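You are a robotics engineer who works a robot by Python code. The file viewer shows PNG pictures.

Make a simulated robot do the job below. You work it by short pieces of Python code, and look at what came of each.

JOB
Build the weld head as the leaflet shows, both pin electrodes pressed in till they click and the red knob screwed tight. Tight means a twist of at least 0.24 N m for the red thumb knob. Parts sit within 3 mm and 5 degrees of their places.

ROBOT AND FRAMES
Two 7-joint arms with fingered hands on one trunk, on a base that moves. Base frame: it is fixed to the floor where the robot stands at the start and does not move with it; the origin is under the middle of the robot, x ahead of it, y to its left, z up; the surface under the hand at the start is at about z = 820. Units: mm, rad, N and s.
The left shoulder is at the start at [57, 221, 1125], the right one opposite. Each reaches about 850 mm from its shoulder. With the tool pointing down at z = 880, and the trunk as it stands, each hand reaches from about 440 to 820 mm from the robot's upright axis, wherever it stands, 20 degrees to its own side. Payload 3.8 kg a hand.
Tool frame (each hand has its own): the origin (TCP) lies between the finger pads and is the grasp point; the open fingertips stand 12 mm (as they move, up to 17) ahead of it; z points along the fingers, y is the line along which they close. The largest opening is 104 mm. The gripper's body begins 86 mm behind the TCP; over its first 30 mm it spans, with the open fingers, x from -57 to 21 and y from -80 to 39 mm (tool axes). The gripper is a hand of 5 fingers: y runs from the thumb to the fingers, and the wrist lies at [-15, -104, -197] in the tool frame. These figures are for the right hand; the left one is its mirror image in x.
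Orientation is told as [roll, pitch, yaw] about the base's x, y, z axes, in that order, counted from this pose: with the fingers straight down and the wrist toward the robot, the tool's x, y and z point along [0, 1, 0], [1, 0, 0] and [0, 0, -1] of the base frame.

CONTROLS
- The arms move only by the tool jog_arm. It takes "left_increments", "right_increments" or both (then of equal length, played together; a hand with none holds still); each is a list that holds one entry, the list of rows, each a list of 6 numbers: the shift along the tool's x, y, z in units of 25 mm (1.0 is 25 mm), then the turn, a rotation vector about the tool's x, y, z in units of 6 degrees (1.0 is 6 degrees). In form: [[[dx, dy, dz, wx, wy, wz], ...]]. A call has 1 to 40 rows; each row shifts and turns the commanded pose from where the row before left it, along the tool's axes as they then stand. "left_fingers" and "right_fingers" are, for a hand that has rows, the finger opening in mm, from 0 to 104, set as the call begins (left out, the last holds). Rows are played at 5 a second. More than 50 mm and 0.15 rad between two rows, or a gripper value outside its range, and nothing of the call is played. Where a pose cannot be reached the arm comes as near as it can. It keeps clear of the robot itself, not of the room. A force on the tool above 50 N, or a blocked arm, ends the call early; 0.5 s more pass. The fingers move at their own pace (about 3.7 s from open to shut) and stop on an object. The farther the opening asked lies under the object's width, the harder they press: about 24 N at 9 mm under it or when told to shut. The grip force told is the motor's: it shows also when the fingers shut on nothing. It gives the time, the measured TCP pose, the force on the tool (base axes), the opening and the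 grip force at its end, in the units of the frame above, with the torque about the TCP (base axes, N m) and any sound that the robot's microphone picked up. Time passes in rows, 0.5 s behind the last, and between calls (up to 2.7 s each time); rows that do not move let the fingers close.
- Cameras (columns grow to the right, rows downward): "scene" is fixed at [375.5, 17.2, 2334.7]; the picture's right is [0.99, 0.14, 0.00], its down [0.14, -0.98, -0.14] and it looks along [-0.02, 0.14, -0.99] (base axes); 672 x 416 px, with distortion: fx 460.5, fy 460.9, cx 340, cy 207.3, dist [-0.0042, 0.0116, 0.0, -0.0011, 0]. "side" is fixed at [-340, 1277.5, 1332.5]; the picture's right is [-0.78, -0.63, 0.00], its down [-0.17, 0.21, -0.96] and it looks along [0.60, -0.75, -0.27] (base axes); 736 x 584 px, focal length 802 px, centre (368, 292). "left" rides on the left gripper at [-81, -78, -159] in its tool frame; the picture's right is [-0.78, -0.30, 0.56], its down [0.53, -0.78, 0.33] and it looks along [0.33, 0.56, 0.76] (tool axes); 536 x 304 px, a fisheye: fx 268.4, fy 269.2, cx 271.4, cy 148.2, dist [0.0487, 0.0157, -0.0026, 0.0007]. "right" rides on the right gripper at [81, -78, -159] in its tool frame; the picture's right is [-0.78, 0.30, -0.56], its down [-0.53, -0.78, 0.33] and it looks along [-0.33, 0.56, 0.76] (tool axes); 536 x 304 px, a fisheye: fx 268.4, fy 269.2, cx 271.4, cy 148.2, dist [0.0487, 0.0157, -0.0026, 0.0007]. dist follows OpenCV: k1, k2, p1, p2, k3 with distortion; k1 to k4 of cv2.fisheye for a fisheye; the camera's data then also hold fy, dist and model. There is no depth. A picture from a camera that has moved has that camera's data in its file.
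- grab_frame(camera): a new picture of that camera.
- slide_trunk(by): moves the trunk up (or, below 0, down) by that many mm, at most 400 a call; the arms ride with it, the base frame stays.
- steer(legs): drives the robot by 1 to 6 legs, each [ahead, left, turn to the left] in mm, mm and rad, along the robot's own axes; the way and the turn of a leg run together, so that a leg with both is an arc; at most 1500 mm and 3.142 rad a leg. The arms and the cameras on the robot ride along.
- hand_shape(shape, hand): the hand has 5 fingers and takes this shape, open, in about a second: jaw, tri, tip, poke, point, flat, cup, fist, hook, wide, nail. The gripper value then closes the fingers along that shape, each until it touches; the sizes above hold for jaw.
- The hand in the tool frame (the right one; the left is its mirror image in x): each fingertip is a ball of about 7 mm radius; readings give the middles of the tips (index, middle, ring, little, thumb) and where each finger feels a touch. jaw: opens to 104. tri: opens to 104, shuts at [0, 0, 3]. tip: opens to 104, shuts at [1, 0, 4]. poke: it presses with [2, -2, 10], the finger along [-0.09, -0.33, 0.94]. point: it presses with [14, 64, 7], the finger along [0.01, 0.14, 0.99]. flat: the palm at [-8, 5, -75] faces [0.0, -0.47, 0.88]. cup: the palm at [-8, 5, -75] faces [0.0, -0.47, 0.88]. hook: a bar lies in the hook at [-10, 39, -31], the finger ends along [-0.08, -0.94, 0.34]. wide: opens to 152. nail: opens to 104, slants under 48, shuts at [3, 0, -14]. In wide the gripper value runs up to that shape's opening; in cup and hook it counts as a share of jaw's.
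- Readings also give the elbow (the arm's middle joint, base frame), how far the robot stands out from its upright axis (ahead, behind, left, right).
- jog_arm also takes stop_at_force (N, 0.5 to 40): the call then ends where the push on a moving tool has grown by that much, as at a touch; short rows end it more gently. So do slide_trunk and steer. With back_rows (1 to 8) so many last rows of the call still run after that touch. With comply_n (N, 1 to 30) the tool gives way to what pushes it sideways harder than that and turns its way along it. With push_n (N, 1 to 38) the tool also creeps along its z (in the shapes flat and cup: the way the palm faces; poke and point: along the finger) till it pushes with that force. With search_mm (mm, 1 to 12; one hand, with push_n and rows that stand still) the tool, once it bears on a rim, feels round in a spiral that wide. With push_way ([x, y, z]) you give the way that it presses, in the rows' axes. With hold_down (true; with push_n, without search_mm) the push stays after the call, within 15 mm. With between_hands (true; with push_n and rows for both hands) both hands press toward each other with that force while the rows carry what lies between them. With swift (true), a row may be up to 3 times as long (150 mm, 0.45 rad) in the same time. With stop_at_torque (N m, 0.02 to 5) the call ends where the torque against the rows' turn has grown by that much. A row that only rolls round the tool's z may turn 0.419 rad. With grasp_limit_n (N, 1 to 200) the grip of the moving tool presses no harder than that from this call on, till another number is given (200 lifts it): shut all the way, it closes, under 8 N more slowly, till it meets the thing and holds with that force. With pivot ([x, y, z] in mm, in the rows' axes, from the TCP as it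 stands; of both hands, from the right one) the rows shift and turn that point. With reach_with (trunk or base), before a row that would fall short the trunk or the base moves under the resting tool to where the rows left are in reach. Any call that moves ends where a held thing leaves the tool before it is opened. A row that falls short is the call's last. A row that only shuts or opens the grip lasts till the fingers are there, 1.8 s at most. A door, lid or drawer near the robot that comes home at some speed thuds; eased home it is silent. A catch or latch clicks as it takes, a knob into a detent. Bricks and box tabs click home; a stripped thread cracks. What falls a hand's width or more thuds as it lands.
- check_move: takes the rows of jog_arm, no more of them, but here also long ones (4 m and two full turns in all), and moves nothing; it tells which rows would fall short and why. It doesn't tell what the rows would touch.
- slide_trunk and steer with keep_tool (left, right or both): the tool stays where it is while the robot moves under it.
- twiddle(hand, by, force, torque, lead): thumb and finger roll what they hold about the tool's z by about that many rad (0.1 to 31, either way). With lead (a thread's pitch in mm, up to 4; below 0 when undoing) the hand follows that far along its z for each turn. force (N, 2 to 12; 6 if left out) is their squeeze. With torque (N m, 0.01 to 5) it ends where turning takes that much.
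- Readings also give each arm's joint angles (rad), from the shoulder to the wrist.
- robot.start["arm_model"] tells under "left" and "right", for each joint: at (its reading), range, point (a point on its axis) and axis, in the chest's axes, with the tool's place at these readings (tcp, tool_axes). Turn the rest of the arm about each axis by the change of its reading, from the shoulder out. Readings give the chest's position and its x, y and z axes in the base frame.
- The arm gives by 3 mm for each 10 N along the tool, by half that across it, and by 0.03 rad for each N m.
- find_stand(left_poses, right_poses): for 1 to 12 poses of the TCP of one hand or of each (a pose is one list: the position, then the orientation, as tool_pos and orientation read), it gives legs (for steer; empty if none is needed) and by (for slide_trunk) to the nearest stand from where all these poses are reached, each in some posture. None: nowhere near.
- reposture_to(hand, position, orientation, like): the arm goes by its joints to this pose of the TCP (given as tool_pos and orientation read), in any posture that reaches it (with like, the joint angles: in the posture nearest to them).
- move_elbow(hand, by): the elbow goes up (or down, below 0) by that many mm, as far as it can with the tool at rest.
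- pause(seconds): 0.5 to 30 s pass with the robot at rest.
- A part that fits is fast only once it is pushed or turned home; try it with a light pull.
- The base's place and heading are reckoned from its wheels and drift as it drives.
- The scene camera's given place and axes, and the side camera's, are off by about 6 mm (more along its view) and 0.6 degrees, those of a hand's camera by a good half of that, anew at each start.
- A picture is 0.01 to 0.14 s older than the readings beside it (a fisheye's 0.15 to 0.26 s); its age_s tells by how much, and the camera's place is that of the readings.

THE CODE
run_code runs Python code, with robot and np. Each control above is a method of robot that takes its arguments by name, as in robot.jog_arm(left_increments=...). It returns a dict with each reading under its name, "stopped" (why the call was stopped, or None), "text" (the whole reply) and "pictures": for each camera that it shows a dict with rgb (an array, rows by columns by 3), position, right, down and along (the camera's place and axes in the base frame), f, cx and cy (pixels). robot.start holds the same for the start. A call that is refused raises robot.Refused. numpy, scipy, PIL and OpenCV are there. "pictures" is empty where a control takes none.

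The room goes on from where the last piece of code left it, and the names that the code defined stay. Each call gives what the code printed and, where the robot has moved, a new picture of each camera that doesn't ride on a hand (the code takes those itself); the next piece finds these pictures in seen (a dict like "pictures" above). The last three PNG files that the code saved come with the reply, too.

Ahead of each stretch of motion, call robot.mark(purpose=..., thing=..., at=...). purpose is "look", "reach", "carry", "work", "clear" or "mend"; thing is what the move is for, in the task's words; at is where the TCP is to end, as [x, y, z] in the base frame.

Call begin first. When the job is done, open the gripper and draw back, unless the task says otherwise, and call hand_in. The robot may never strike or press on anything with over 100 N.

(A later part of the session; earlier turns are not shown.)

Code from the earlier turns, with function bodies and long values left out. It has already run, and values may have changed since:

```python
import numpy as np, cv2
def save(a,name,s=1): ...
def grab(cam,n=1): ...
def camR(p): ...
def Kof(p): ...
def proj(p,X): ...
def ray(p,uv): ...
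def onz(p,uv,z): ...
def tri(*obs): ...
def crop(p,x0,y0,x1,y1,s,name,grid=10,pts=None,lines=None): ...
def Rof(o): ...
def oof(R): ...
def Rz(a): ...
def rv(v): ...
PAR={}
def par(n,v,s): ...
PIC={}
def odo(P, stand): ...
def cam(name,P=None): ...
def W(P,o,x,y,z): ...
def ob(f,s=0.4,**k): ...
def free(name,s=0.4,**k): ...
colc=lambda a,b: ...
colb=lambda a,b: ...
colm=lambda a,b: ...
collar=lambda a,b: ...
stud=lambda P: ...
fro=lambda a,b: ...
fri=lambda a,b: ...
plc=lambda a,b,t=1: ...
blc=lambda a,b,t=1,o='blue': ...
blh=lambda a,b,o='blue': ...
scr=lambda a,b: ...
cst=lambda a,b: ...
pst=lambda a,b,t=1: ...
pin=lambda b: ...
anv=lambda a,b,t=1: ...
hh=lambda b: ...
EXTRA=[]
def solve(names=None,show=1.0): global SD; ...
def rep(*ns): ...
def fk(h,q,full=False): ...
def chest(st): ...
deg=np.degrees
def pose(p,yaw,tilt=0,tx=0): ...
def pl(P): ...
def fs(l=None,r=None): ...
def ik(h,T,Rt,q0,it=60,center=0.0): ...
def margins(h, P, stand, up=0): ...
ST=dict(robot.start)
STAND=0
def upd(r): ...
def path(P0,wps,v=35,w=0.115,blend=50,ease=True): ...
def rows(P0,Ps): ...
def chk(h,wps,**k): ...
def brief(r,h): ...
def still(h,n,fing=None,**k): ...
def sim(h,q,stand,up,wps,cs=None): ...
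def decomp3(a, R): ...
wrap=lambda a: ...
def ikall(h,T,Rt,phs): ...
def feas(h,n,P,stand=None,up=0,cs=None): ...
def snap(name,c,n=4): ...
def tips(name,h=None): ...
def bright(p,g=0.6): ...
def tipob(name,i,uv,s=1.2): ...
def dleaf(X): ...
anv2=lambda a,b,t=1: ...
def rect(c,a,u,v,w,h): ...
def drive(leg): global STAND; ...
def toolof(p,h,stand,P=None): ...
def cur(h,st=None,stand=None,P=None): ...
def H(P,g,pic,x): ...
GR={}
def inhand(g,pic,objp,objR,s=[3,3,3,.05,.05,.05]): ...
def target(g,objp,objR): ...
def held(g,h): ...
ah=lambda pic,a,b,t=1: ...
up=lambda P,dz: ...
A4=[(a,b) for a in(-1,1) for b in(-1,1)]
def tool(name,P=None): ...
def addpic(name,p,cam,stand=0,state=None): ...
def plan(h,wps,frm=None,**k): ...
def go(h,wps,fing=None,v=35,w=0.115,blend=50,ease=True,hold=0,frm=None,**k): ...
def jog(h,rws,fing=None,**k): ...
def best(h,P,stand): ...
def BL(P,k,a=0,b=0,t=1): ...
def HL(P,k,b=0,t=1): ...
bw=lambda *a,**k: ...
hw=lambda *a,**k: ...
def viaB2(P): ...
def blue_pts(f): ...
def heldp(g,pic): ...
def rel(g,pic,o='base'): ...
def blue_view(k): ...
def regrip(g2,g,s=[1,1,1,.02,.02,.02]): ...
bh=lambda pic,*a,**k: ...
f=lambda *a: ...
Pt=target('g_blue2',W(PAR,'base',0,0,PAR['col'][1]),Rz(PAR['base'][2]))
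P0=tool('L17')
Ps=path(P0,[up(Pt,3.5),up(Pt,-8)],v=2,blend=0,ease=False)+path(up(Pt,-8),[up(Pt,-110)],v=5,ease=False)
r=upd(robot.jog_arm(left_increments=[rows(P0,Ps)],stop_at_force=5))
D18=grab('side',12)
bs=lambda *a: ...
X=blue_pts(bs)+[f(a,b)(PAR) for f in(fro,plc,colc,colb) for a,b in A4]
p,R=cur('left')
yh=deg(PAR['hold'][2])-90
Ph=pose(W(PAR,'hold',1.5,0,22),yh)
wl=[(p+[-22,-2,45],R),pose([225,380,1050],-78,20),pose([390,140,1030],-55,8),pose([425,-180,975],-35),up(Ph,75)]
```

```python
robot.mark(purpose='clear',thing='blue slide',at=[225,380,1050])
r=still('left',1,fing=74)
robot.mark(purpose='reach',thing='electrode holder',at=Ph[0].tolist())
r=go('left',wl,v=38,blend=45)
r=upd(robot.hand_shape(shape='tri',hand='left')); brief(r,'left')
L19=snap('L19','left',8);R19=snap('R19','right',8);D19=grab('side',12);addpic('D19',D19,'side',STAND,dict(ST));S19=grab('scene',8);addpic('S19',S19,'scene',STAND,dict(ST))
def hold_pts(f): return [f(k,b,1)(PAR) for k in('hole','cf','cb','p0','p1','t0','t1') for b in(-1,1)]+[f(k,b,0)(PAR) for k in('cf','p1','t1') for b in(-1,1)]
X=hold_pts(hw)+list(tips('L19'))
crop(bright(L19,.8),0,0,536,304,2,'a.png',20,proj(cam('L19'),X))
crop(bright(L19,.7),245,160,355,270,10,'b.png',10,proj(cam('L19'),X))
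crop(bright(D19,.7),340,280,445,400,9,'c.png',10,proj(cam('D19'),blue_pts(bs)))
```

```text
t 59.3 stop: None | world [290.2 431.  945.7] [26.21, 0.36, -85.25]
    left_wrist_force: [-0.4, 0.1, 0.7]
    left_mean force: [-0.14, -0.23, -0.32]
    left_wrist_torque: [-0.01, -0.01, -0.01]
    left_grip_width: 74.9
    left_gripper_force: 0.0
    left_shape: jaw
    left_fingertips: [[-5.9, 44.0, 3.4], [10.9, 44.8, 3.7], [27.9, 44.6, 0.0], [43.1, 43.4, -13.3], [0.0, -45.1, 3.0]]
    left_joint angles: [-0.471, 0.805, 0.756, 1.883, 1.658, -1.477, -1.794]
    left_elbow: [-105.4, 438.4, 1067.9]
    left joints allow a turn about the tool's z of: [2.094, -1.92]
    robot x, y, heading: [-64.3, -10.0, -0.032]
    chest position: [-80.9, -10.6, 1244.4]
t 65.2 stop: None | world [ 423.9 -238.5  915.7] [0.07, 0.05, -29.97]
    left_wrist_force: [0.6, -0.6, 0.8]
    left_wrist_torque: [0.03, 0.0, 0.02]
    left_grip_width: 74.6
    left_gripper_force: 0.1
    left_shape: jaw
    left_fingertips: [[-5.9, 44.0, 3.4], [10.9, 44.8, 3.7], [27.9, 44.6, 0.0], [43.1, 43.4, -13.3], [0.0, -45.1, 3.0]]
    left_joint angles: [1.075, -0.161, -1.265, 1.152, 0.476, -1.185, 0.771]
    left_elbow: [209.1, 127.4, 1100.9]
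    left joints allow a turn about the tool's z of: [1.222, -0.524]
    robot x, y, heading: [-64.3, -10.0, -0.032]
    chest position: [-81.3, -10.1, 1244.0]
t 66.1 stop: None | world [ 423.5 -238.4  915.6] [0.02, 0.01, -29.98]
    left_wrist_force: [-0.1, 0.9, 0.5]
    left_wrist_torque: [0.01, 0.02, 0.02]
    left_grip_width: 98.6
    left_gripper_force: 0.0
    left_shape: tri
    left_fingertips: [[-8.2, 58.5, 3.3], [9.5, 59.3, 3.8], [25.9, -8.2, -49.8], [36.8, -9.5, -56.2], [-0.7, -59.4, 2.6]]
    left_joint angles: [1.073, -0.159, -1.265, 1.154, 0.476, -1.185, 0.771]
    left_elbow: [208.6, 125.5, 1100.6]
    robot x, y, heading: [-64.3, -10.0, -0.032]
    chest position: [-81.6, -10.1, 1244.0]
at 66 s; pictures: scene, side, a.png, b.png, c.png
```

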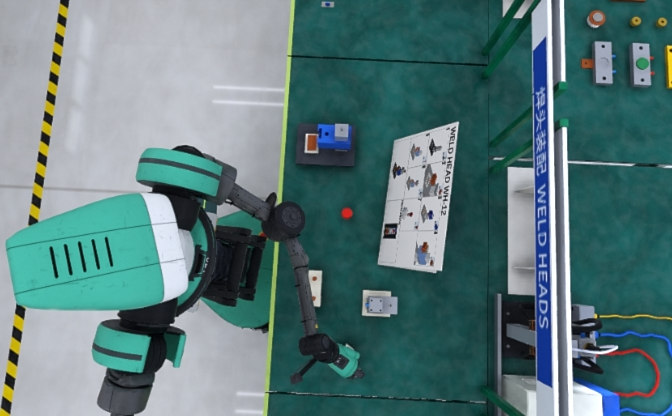

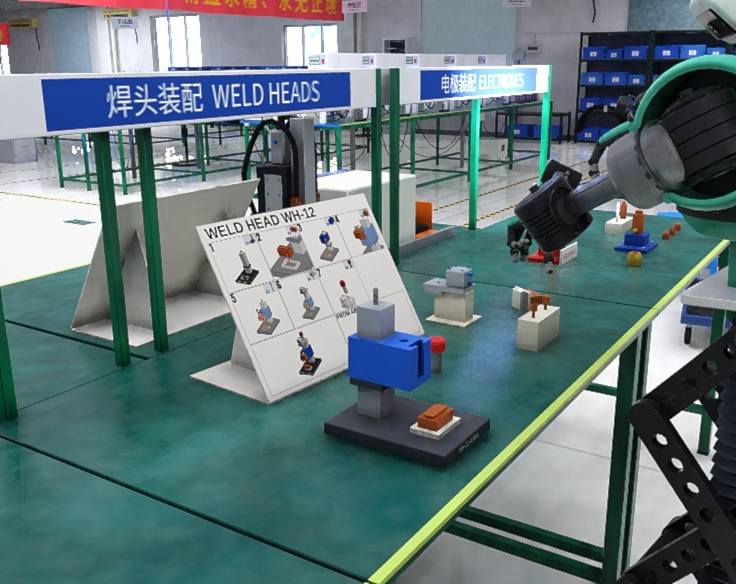

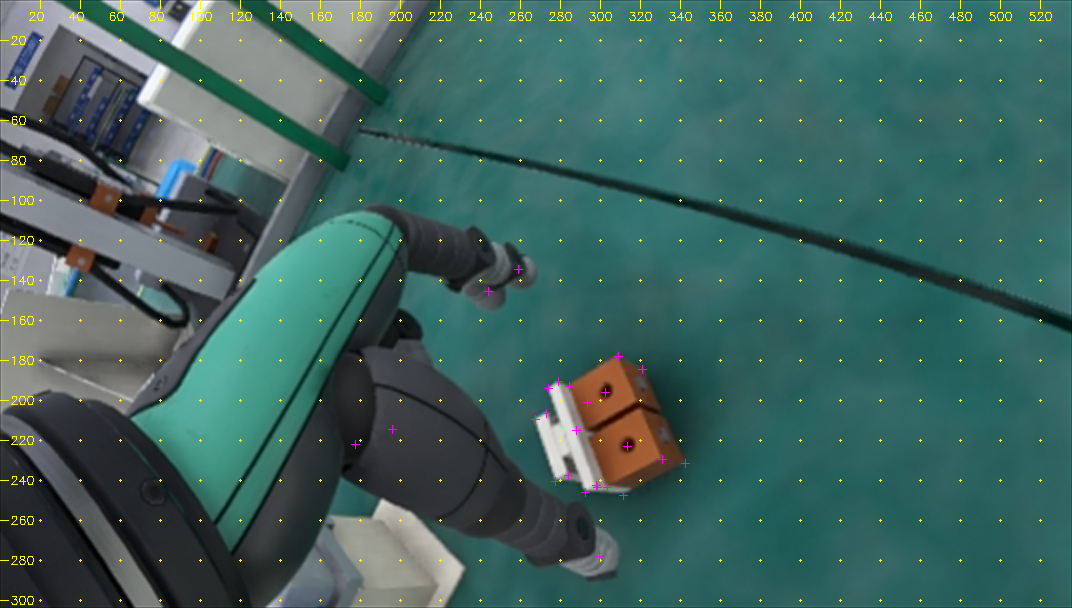

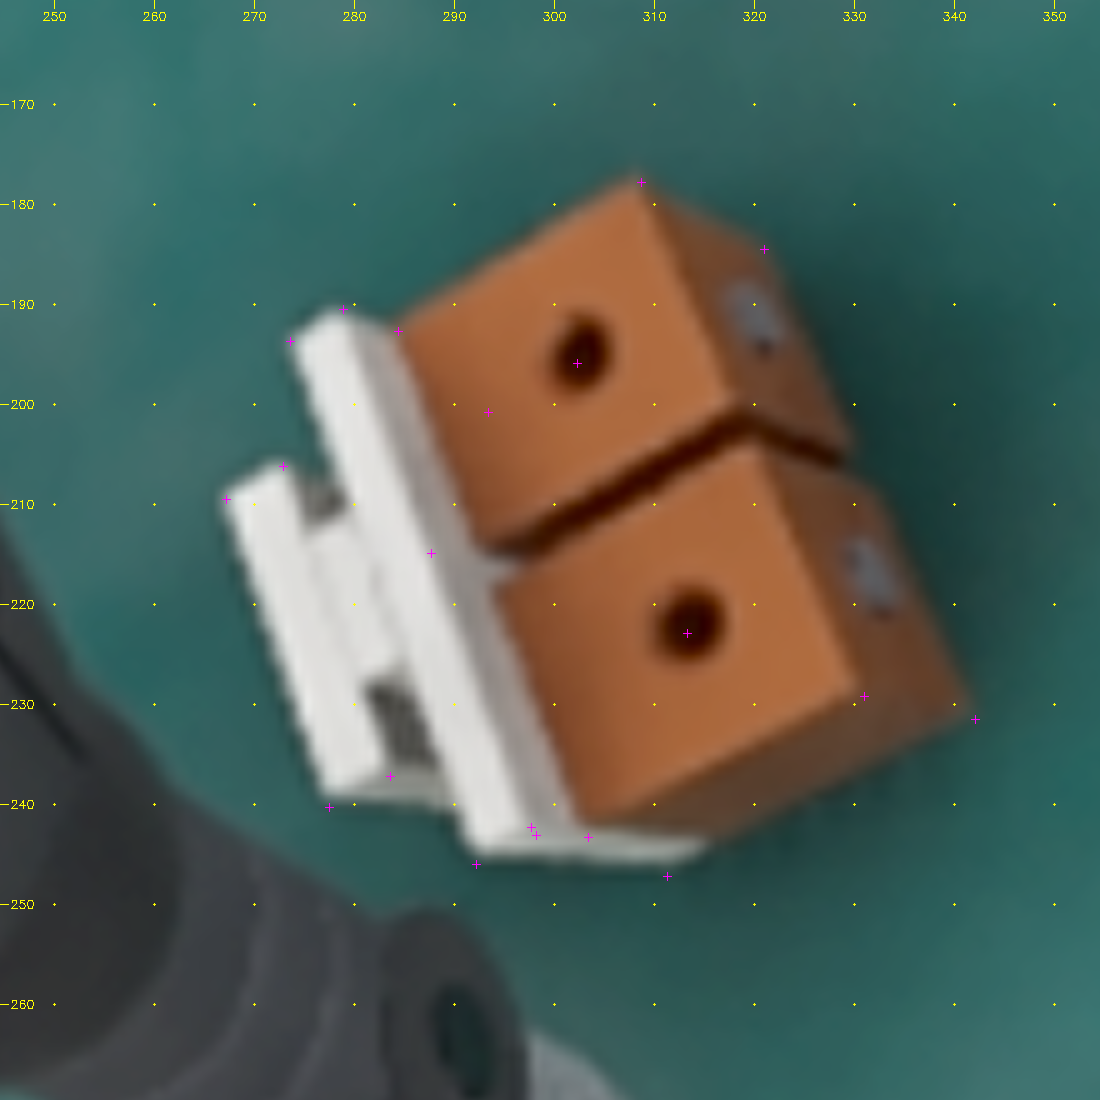

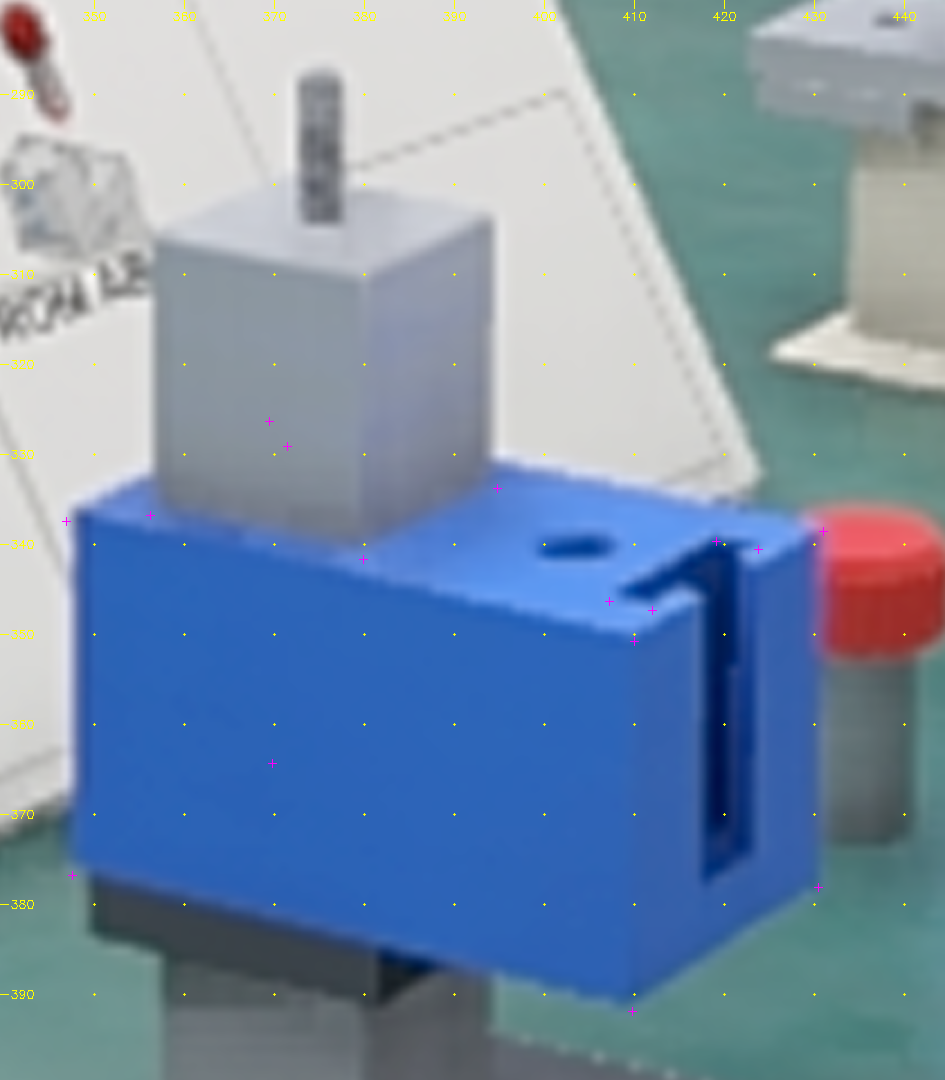

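```python
par('bseat',np.zeros(6),[.4,.4,.6,.006,.006,.01])
bs=lambda *a:(lambda P:W(P,'base',*(rv(P['bseat'][3:])@np.array(BL(P,*a))+P['bseat'][:3]+[0,0,P['collar'][1]])))
ob(bs('c',1,1),D19=(347.3,336.4));ob(bs('c',1,1,0),D19=(347.7,376));ob(bs('c',-1,1),D19=(410,350));ob(bs('c',-1,1,0),D19=(409.7,391.3));ob(bs('c',-1,-1),D19=(430.7,337.9));ob(bs('c',-1,-1,0),D19=(430.6,377.6));ob(bs('r'),D19=(403.7,340.3))
ob(hw('hole',1),L19=(313.7,222.1));ob(hw('hole',-1),L19=(302.7,194.9));ob(hw('cf',1),L19=(330.7,228.4));ob(hw('cf',-1),L19=(308.5,176.6));ob(hw('cf',1,0),.6,L19=(342.2,230.6));ob(hw('cf',-1,0),.7,L19=(321,183.8));ob(hw('cb',-1),L19=(283.6,191.7));ob(hw('cb',1),L19=(302.8,242.3))
ob(hw('p1',1),L19=(291.7,245.1));ob(hw('p1',-1),L19=(273.4,193));ob(hw('p0',1),L19=(297.6,242.5));ob(hw('p0',-1),L19=(278.6,189.8));ob(hw('t1',1),L19=(277.1,239.5));ob(hw('t1',-1),L19=(266.6,209));ob(hw('t0',-1),L19=(272.7,205.5));ob(hw('t0',1),L19=(283.3,236.6));ob(hw('n1',1),L19=(280.5,228));ob(hw('n1',-1),L19=(275.4,213.4));ob(hw('n0',-1),L19=(279.6,211));ob(hw('n0',1),L19=(284.9,225.8))
ob(cst(-1,-1),.6,L19=(232.7,284));tipob('L19',0,(259.8,134.8),1.5)
solve(show=1.5); rep('odo2','c_left','zt','hold','holdd','hp','ht','n_L19','bseat','collar','slot')
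Ph=pose(W(PAR,'hold',2,0,22),deg(PAR['hold'][2])-90);print(Ph[0])
robot.mark(purpose='reach',thing='electrode holder',at=Ph[0].tolist())
r=go('left',[up(Ph,35),Ph],frm=tool('L19'),fing=70,v=18,blend=15,hold=1)
L20=snap('L20','left',8)
crop(bright(L20,.7),215,135,335,265,8,'b.png',10,proj(cam('L20'),hold_pts(hw)+list(tips('L20'))))
```

```text
chi2 398.1 n 940
  res D0 [444.8 468. ] [-0.1  1.6]
  res R1 [246.5 252.5] [0.4 1.6]
odo2 [-3.457  0.499 -0.005] +- [0.966 1.137 0.002]
c_left [ 4.172 -1.23  -1.265  0.    -0.002  0.   ] +- [0.513 0.506 0.859 0.001 0.001 0.001]
zt [819.964] +- [0.7]
hold [ 426.975 -239.793    1.05 ] +- [1.05  0.956 0.004]
holdd [ 14.506  29.507  27.4   -12.922] +- [0.203 0.582 0.15  0.272]
hp [17.002 23.583 27.518 39.402] +- [0.254 0.282 0.157 0.538]
ht [28.811 36.069 16.363  7.78 ] +- [0.289 0.31  0.148 0.195]
n_L19 [ 0.142  0.256  0.136 -0.     0.     0.001] +- [0.598 0.594 0.63  0.002 0.002 0.002]
bseat [ 0.011 -0.152  0.696  0.002 -0.    -0.003] +- [0.317 0.364 0.377 0.005 0.004 0.006]
collar [27.616 78.223] +- [0.424 0.408]
slot [-61.972 -69.492  16.347   8.26   12.086] +- [0.273 0.264 0.097 0.08  0.27 ]
[ 428.  -238.1  842. ]
t 67.8 stop: None | world [ 429.  -237.9  843.6] [0.22, -0.03, -29.99]
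    left_wrist_force: [0.3, -0.5, -0.3]
    left_wrist_torque: [0.0, 0.01, -0.02]
    left_grip_width: 71.1
    left_gripper_force: 0.0
    left_shape: tri
    left_fingertips: [[-7.8, 42.0, 3.8], [8.3, 42.0, 4.3], [24.3, -6.7, -55.4], [37.8, -8.3, -62.1], [0.3, -43.8, 2.4]]
    left_joint angles: [1.11, -0.185, -1.499, 0.967, 0.571, -0.955, 0.874]
    left_elbow: [207.6, 117.8, 1104.9]
    left joints allow a turn about the tool's z of: [0.873, -0.349]
    robot x, y, heading: [-64.3, -10.0, -0.032]
    chest position: [-79.4, -10.5, 1244.0]
at 68 s; pictures: scene, side, b.png
```

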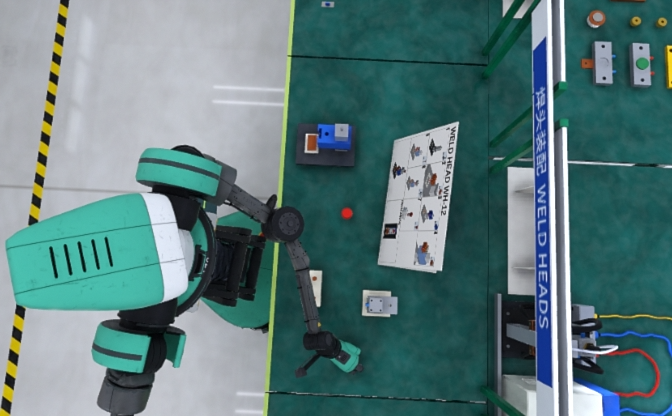

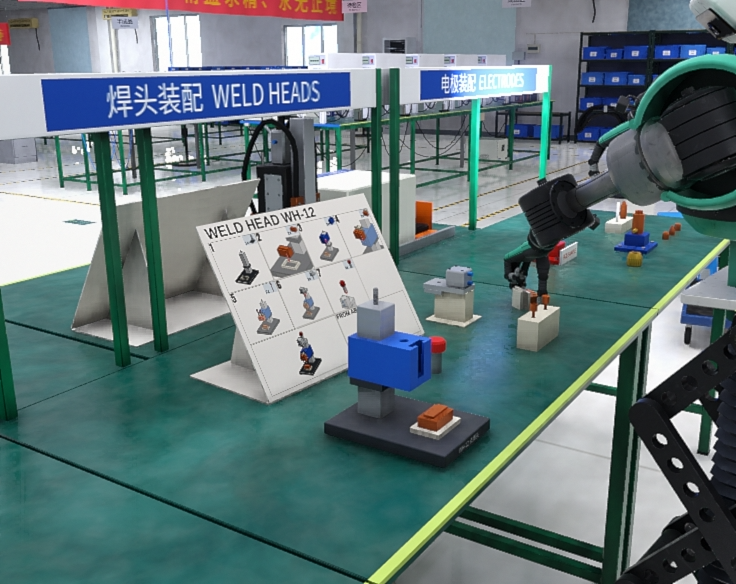

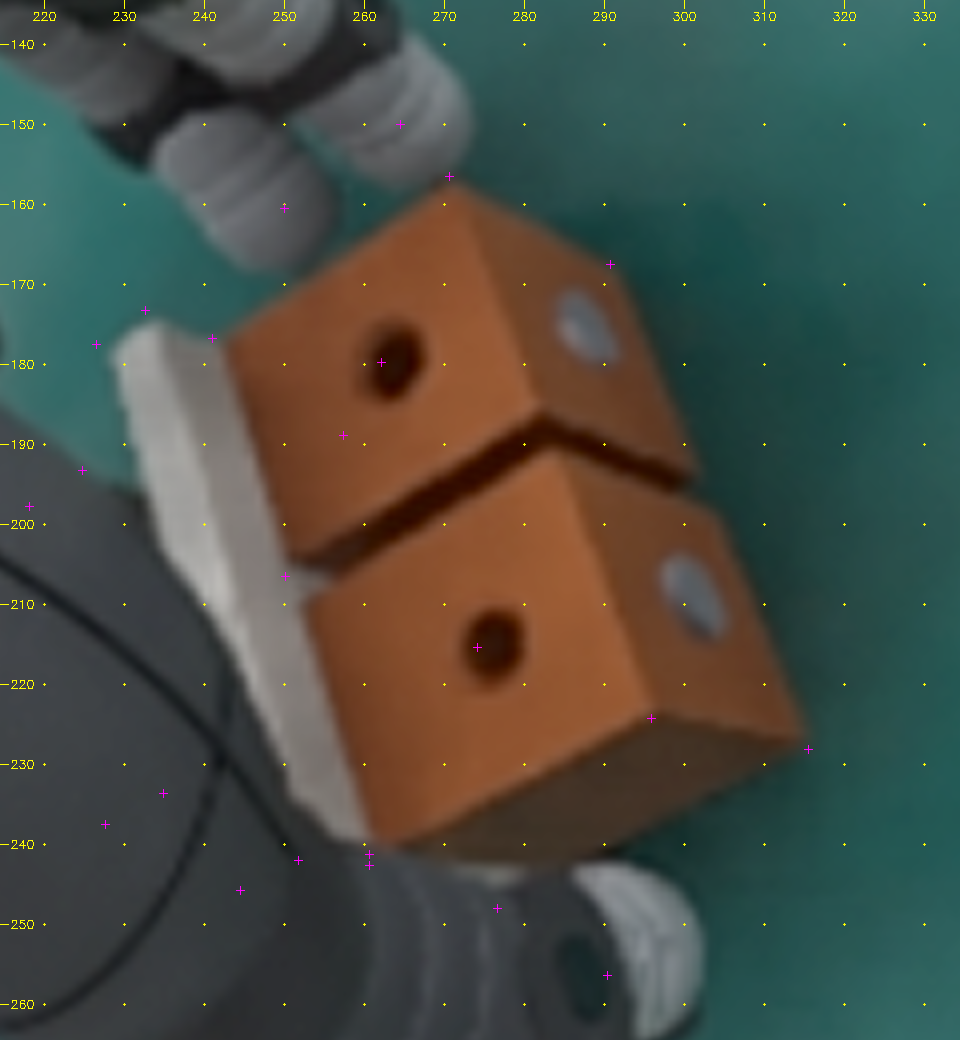

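```python
ob(hw('cf',1),.25,L20=(296,223.5));ob(hw('cf',-1),.25,L20=(270.7,156.6));ob(hw('cf',1,0),.3,L20=(315.4,226.8));ob(hw('cf',-1,0),.4,L20=(290.8,168));ob(hw('cb',-1),.3,L20=(242.3,177.2));ob(hw('cb',1),.4,L20=(261.2,241.4));ob(hw('p1',-1),.3,L20=(228.4,178.8));ob(hw('p0',-1),.3,L20=(234.3,174.3));ob(hw('hole',1),L20=(275.7,215.2));ob(hw('hole',-1),L20=(263.2,179.5))
solve(show=1.6); rep('hold','holdd','hp','ht','n_L20')
inhand('g_hold','L20',W(PAR,'hold',0,0,0),Rz(PAR['hold'][2]),[2,2,2,.04,.04,.04])
def bframe(x):
    b=PAR['bseat'];return W(PAR,'base',*(rv(b[3:])@np.array(x,float)+b[:3]+[0,0,PAR['collar'][1]])),Rz(PAR['base'][2])@rv(b[3:])
xh=PAR['slot'][:2].mean()-PAR['ht'][:2].mean();print('xh',xh,PAR['blued'][1]-PAR['hp'][1])
Pt=target('g_hold',*bframe([xh,0,PAR['blued'][3]]));print(Pt[0],deg(oof(Pt[1])))
p,R=cur('left')
wl=[(p+[0,0,70],R),pose([415,-170,975],-33),pose([370,130,1010],-55),pose([225,350,1015],-80),(Pt[0]+[-8,-1,20],Pt[1])]
chk('left',wl+[up(Pt,5),up(Pt,-48)],v=40)
r=still('left',3,fing=38)
```

```text
chi2 438.0 n 960
  res D0 [444.8 468. ] [-0.2  1.6]
  res R1 [246.5 252.5] [0.3 1.6]
hold [ 426.97  -240.507    1.052] +- [1.043 0.925 0.003]
holdd [ 14.669  29.339  27.333 -12.632] +- [0.154 0.337 0.116 0.19 ]
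hp [17.249 23.93  27.349 38.714] +- [0.194 0.233 0.142 0.368]
ht [29.177 36.439 16.401  7.804] +- [0.255 0.279 0.147 0.195]
n_L20 [-0.321 -0.282 -1.554  0.    -0.001  0.002] +- [0.511 0.517 0.573 0.002 0.002 0.002]
xh -98.62034161219151 -97.91986915797449
[227.9 424.  984.1] [  0.3   0.1 -85. ]
24 rows: every row is in reach
left fingertips at the last pose, as now bent (base frame): [[223.0, 380.0, 932.0], [240.0, 382.0, 932.0], [251.0, 432.0, 991.0], [263.0, 434.0, 998.0], [223.0, 466.0, 933.0]]
t 69.5 stop: None | world [ 428.7 -238.7  843.2] [0.23, -0.03, -29.97]
    left_wrist_force: [0.0, 0.9, -0.5]
    left_mean force: [-0.13, -0.25, 0.11]
    left_wrist_torque: [-0.01, 0.01, -0.02]
    left_grip_width: 43.6
    left_gripper_force: 17.9
    left_shape: tri
    left_fingertips: [[-9.1, 31.3, 3.8], [8.4, 31.3, 3.4], [24.2, -5.9, -64.2], [36.7, -7.4, -68.8], [0.8, -31.8, 3.0]]
    left_touch: [[-9.5, 26.5, 3.8], [8.8, 26.2, 3.6], -, -, [-0.3, -27.5, 3.4]]
    left_joint angles: [1.11, -0.187, -1.499, 0.963, 0.569, -0.953, 0.876]
    left_elbow: [208.8, 117.0, 1105.2]
    left joints allow a turn about the tool's z of: [0.873, -0.349]
    robot x, y, heading: [-64.3, -10.0, -0.032]
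    chest position: [-79.5, -10.5, 1244.0]
at 70 s; pictures: scene, side
```

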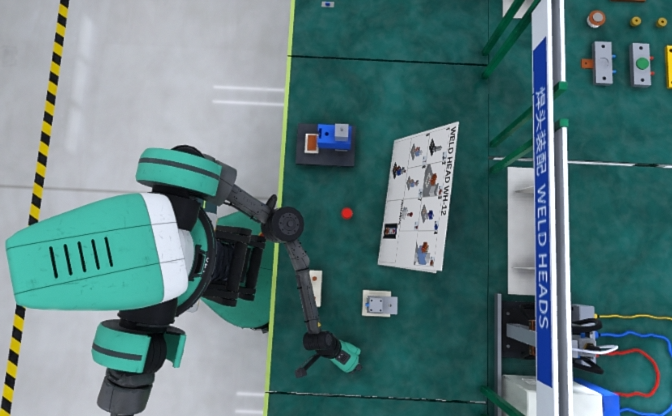

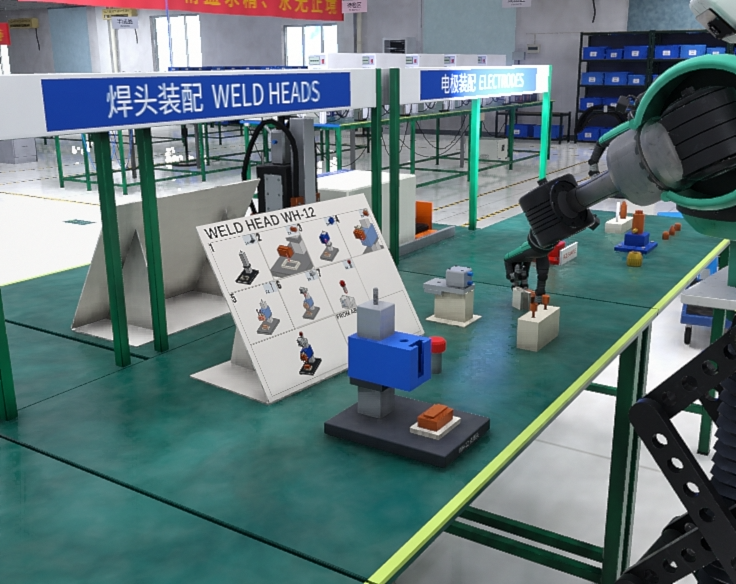

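```python
robot.mark(purpose='carry',thing='electrode holder',at=(Pt[0]-[0,0,48]).tolist())
wl[-1]=(Pt[0]+[-5,-1,16],Pt[1])
r=go('left',wl,v=34,blend=45,hold=2)
hh_=lambda pic,g='g_hold':(lambda *a:(lambda P:H(P,g,pic,HL(P,*a))))
def hold_view(k,g='g_hold'):
    L=snap('L%d'%k,'left',8);D=grab('side',12);addpic('D%d'%k,D,'side',STAND,dict(ST))
    X=hold_pts(hh_('L%d'%k,g))+blue_pts(bs)+[f(a,b)(PAR) for f in(fro,plc) for a,b in A4]+[bs('nf',0,b)(PAR) for b in(-1,1)]
    crop(bright(L,.65),220,140,390,290,8,'a.png',10,proj(cam('L%d'%k),X))
    crop(bright(D,.7),390,295,470,395,11,'b.png',10,proj(cam('D%d'%k),X))
hold_view(21);rel('g_hold','L21')
```

```text
t 75.5 stop: None | world [221.9 421.9 998.4] [0.1, 0.03, -84.55]
    left_wrist_force: [0.2, 0.2, -4.2]
    left_mean force: [0.14, 0.01, -3.82]
    left_wrist_torque: [0.01, 0.0, 0.01]
    left_grip_width: 44.7
    left_gripper_force: 18.2
    left_shape: tri
    left_fingertips: [[-8.4, 30.1, 4.0], [7.6, 29.8, 3.6], [25.8, -4.0, -66.1], [36.6, -4.9, -71.0], [-1.1, -32.9, 2.5]]
    left_touch: [[-9.1, 25.8, 4.1], [7.7, 25.9, 4.1], -, -, [-1.7, -27.7, 2.8]]
    left_joint angles: [1.164, 1.936, -1.363, 1.89, 2.325, -1.304, -1.665]
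    left_elbow: [-92.2, 493.3, 1277.4]
    left joints allow a turn about the tool's z of: [1.396, -1.571]
    robot x, y, heading: [-64.3, -10.0, -0.032]
    chest position: [-80.4, -10.9, 1242.2]
rel [-104.9, -1.56, 153.16] deg [0.06, 0.22, 0.34]
at 75 s; pictures: scene, side, a.png, b.png
```

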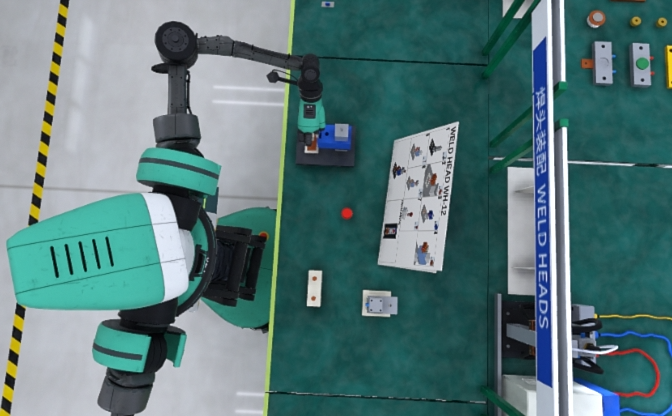

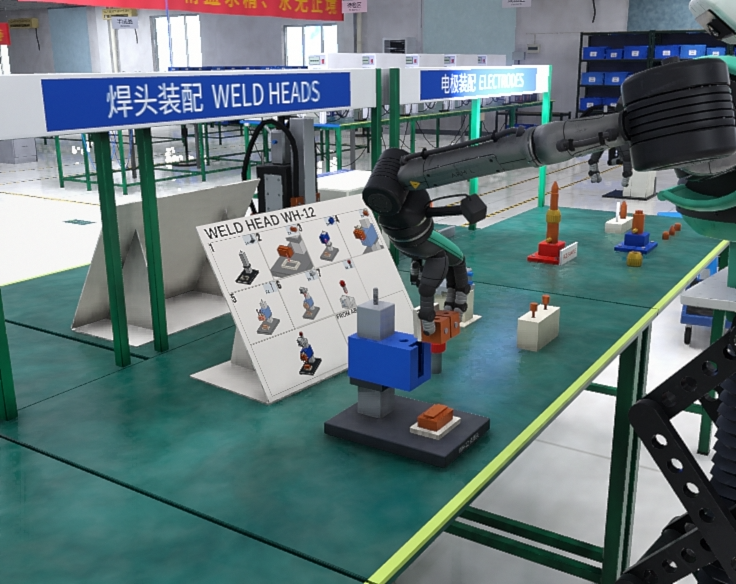

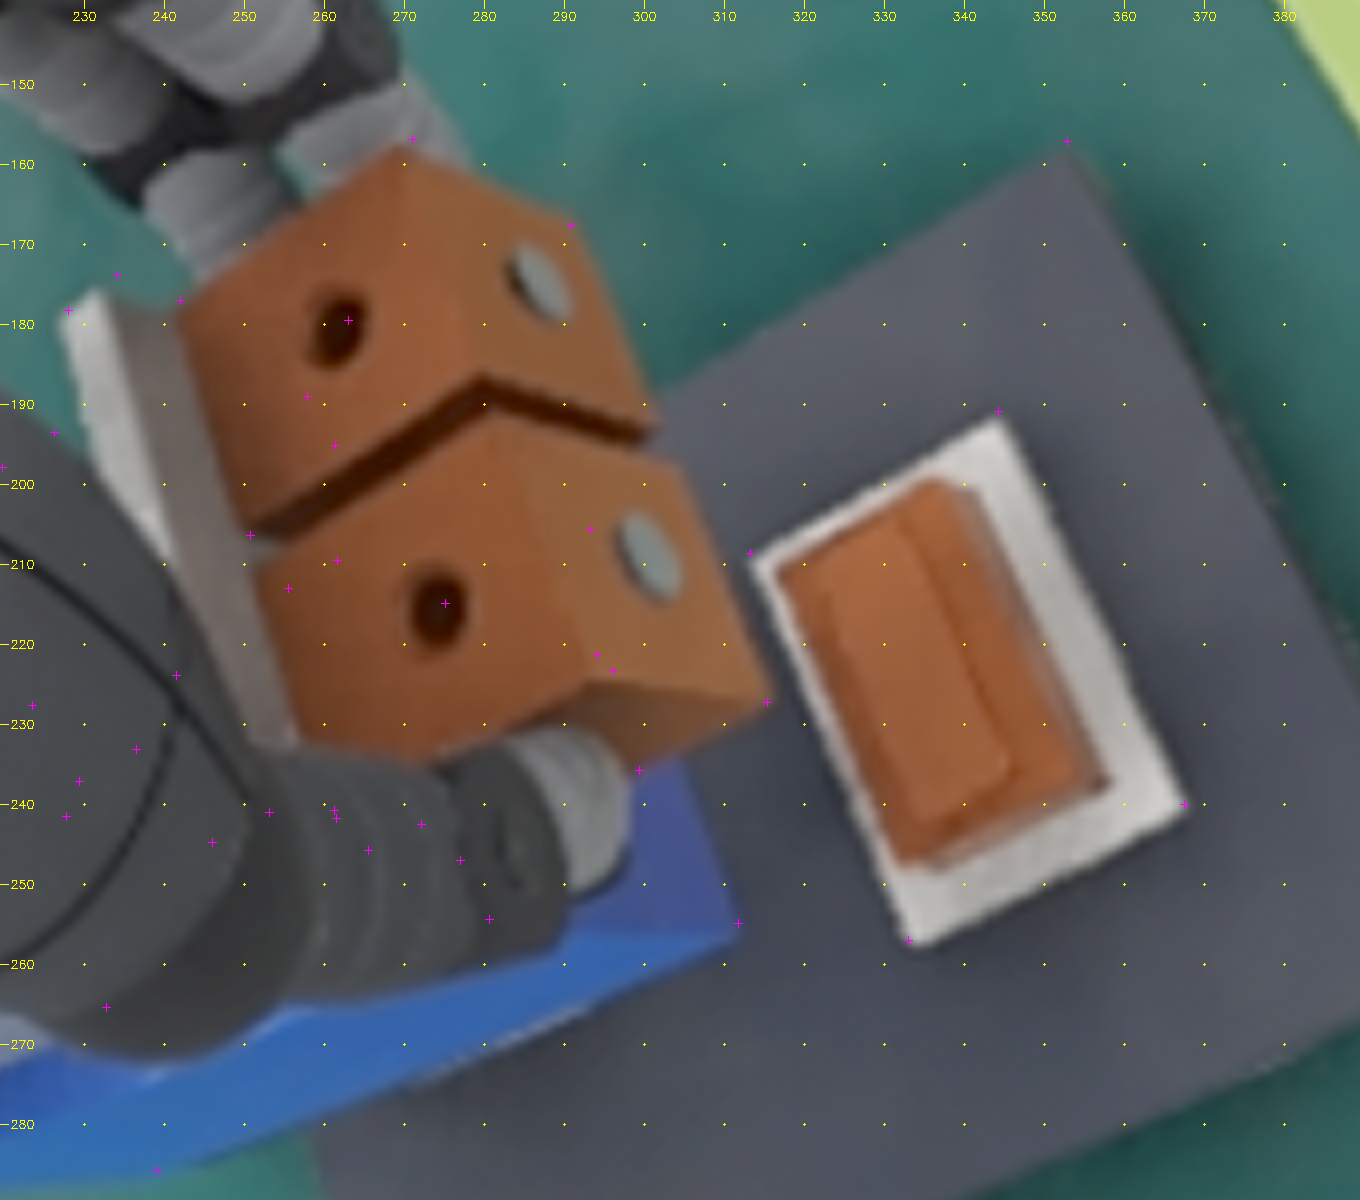

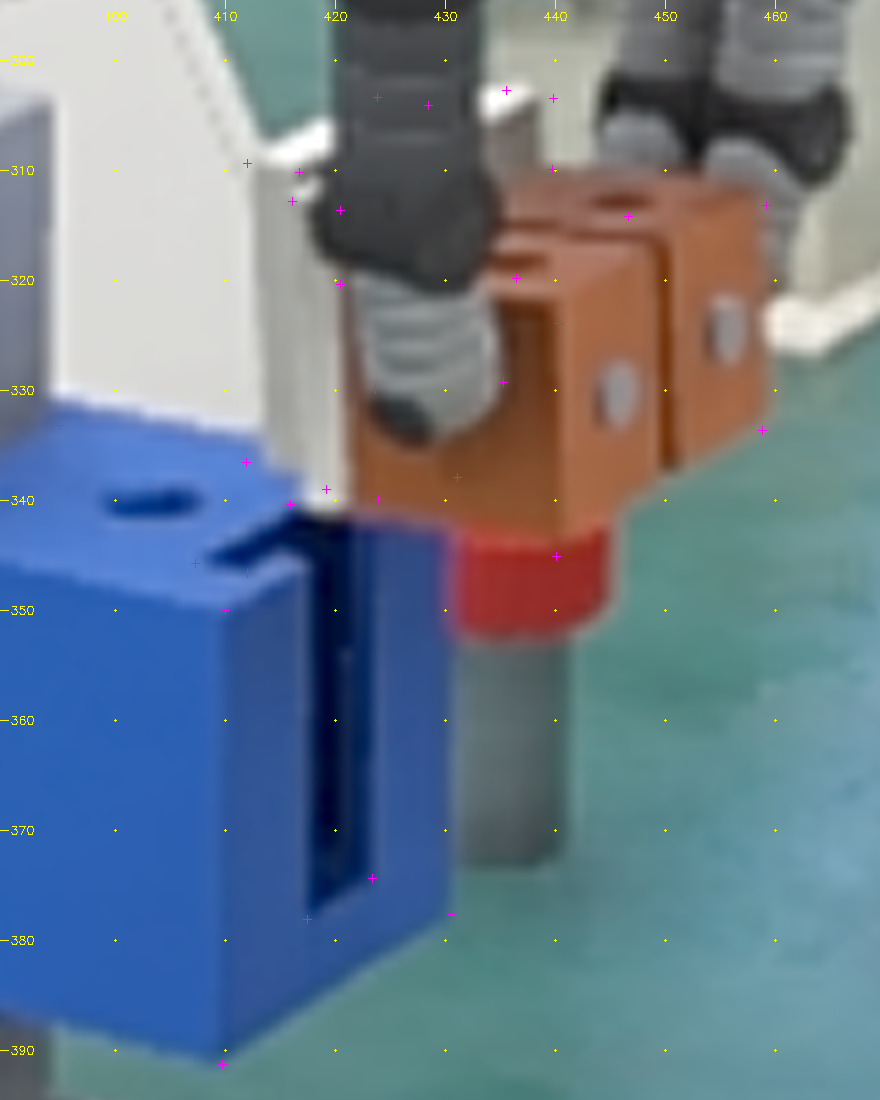

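```python
L21=PIC['L21']['p'];D21=PIC['D21']['p']
def stretch(p,lo,hi,g=1): return (255*np.clip((p['rgb'].astype(float)-lo)/(hi-lo),0,1)**g).astype(np.uint8)
crop(stretch(L21,0,170,.9),220,150,325,245,12,'a.png',5)
crop(stretch(D21,0,220,.8),405,297,467,352,18,'b.png',5)
```

```text
at 75 s; pictures: a.png, b.png
```

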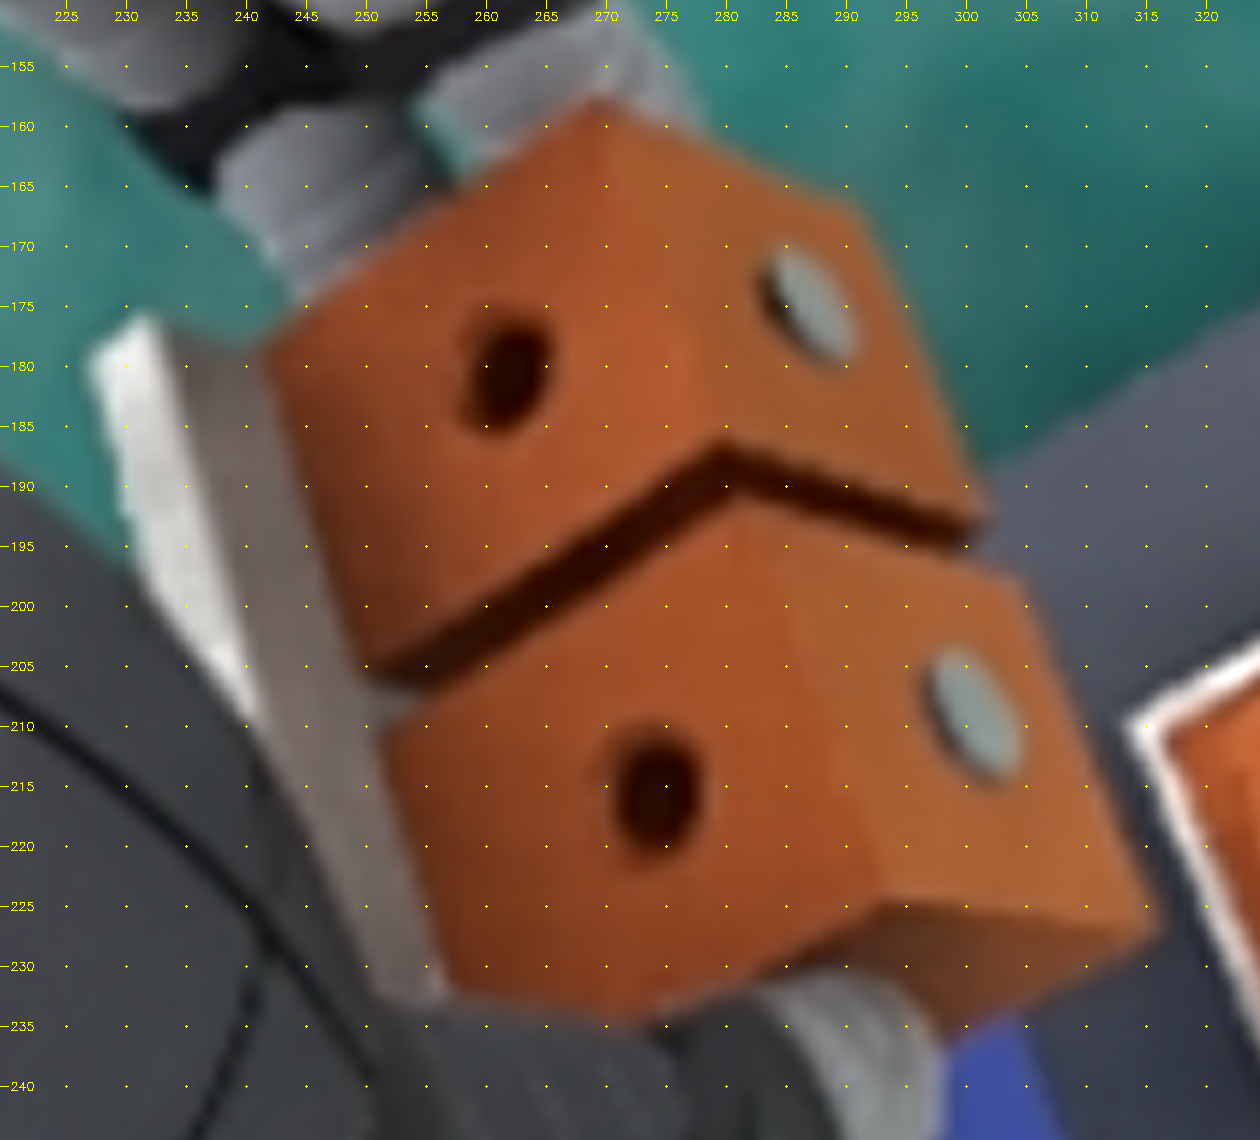

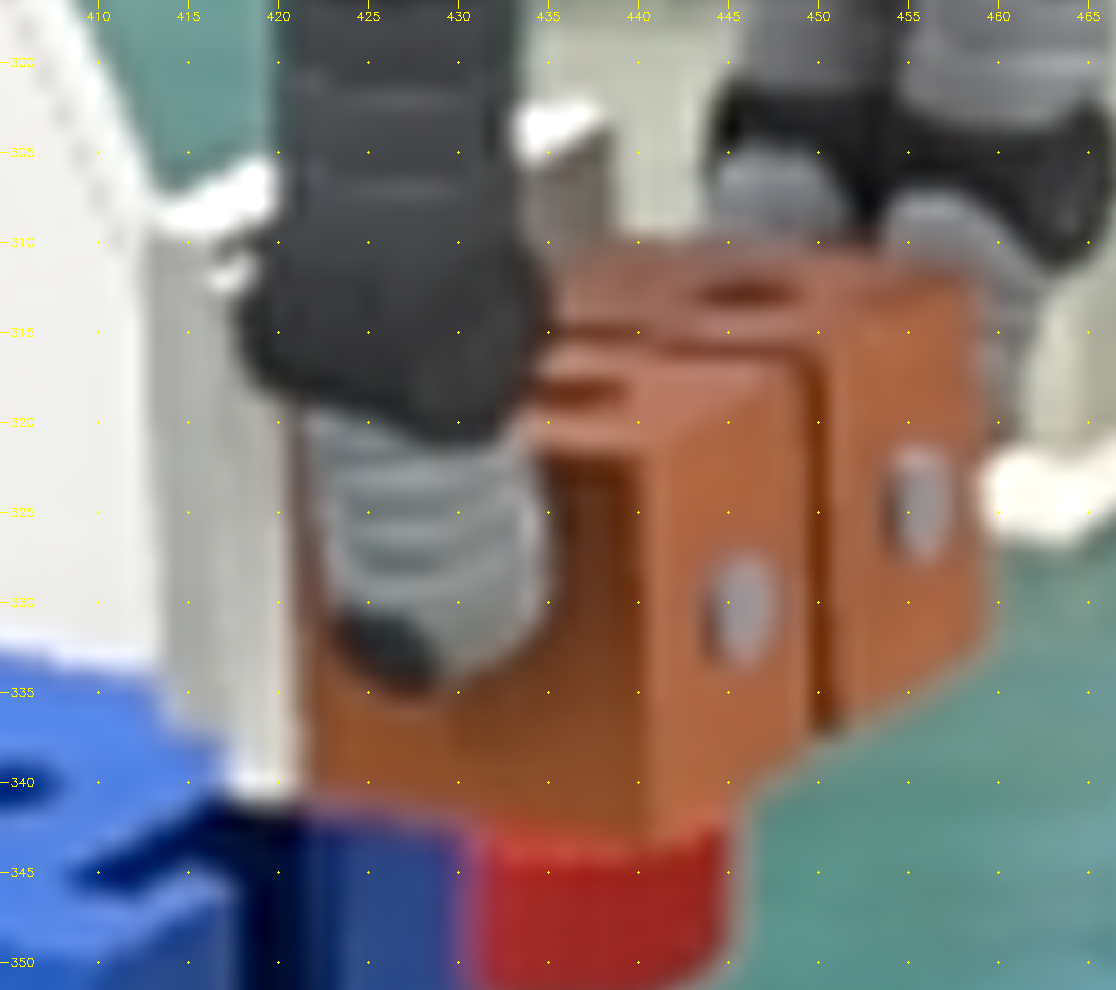

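```python
f=hh_('L21')
ob(f('cf',1,1),.3,L21=(293.3,224.4),D21=(440,321.8));ob(f('cf',-1,1),.3,L21=(269.2,156.9),D21=(458.8,311.6));ob(f('cf',1,0),.3,L21=(316.5,227.3),D21=(440.7,343.5));ob(f('cf',-1,0),.35,L21=(290.9,166.8),D21=(459.5,332.3))
ob(f('cb',-1,1),.3,L21=(241.2,178.5));ob(f('p1',-1,1),.3,L21=(226.7,179.6));ob(f('p0',-1,1),.3,L21=(232.1,175.3),D21=(438.7,302.8));ob(f('hole',1,1),L21=(273.9,215.5));ob(f('hole',-1,1),L21=(261.6,180.5),D21=(446,312.7))
ob(f('cb',1,0),D21=(421.5,341.1));ob(f('p1',1,0),D21=(417.1,340.7));ob(f('t1',1,0),D21=(413.5,336.8));ob(f('p1',1,1),D21=(415.8,312.5));ob(f('t1',1,1),.6,D21=(412.3,309.4))
ob(fro(-1,-1),L21=(344.5,191.3));ob(fro(-1,1),L21=(367.8,240.6));ob(fro(1,1),L21=(333.4,258.2));ob(fro(1,-1),L21=(312.9,209.5));ob(plc(-1,-1),.6,L21=(353,157.7));ob(bs('c',-1,1,0),L21=(311.9,256.2))
solve(show=1.4); rep('odo2','g_hold','n_L21','bseat','holdd','hp','ht');rel('g_hold','L21')
xh=(PAR['slot'][:2].mean()-PAR['ht'][:2].mean()+(PAR['blued'][1]+PAR['slot'][1])/2-(PAR['hp'][1]+PAR['ht'][0])/2)/2;print('xh',xh,PAR['blued'][1]-PAR['hp'][1])
Pt=target('g_hold',*bframe([xh,0,PAR['blued'][3]]));print(Pt[0],deg(oof(Pt[1])))
```

```text
chi2 477.1 n 1012
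  res D0 [324. 433.] [0.3 1.4]
  res D0 [444.8 468. ] [-0.2  1.7]
  res R1 [246.5 252.5] [0.4 1.7]
  res L12 [244.3 154.5] [1.3 0.6]
odo2 [-3.807  0.24  -0.006] +- [0.909 1.092 0.002]
g_hold [-3.927 -1.079 23.459  0.006 -0.065 -0.004] +- [0.488 0.561 0.747 0.005 0.005 0.004]
n_L21 [-0.053 -0.012  0.561  0.001  0.    -0.   ] +- [0.503 0.515 0.509 0.002 0.002 0.002]
bseat [-0.042 -0.063  0.713  0.003 -0.    -0.005] +- [0.296 0.331 0.375 0.005 0.004 0.005]
holdd [ 14.591  29.534  27.327 -12.541] +- [0.129 0.217 0.103 0.151]
hp [17.337 23.852 27.314 39.157] +- [0.164 0.194 0.128 0.241]
ht [29.118 36.249 16.33   7.793] +- [0.237 0.247 0.144 0.195]
rel [-106.56, -1.14, 155.01] deg [0.41, 3.98, 0.55]
xh -98.41585579568246 -97.87905088707467
[228.2 423.6 982.3] [  4.1  -0.2 -85.4]
at 75 s; pictures: none, as the robot has not moved
```

```python
r=go('left',[up(Pt,9),up(Pt,4)],frm=tool('L21'),v=7,w=.05,blend=3,hold=1)
hold_view(22);rel('g_hold','L22')
```

```text
t 76.7 stop: None | world [228.2 424.1 988.2] [4.08, -0.15, -85.69]
    left_wrist_force: [-0.3, 0.2, -5.1]
    left_wrist_torque: [-0.03, 0.03, 0.03]
    left_grip_width: 44.7
    left_gripper_force: 18.0
    left_shape: tri
    left_fingertips: [[-8.4, 30.1, 4.0], [7.6, 29.8, 3.6], [25.8, -4.0, -66.1], [36.6, -4.9, -71.0], [-1.1, -32.9, 2.5]]
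    left_touch: [[-8.6, 26.4, 4.3], [8.3, 25.5, 4.6], -, -, [-1.3, -27.8, 2.9]]
    left_joint angles: [1.173, 1.941, -1.403, 1.888, 2.33, -1.244, -1.749]
    left_elbow: [-93.1, 493.6, 1280.0]
    left joints allow a turn about the tool's z of: [1.92, -1.745]
    robot x, y, heading: [-64.3, -10.0, -0.032]
    chest position: [-80.4, -10.8, 1242.2]
rel [-98.44, 0.79, 144.95] deg [0.24, -0.04, -0.55]
at 77 s; pictures: scene, side, a.png, b.png
```

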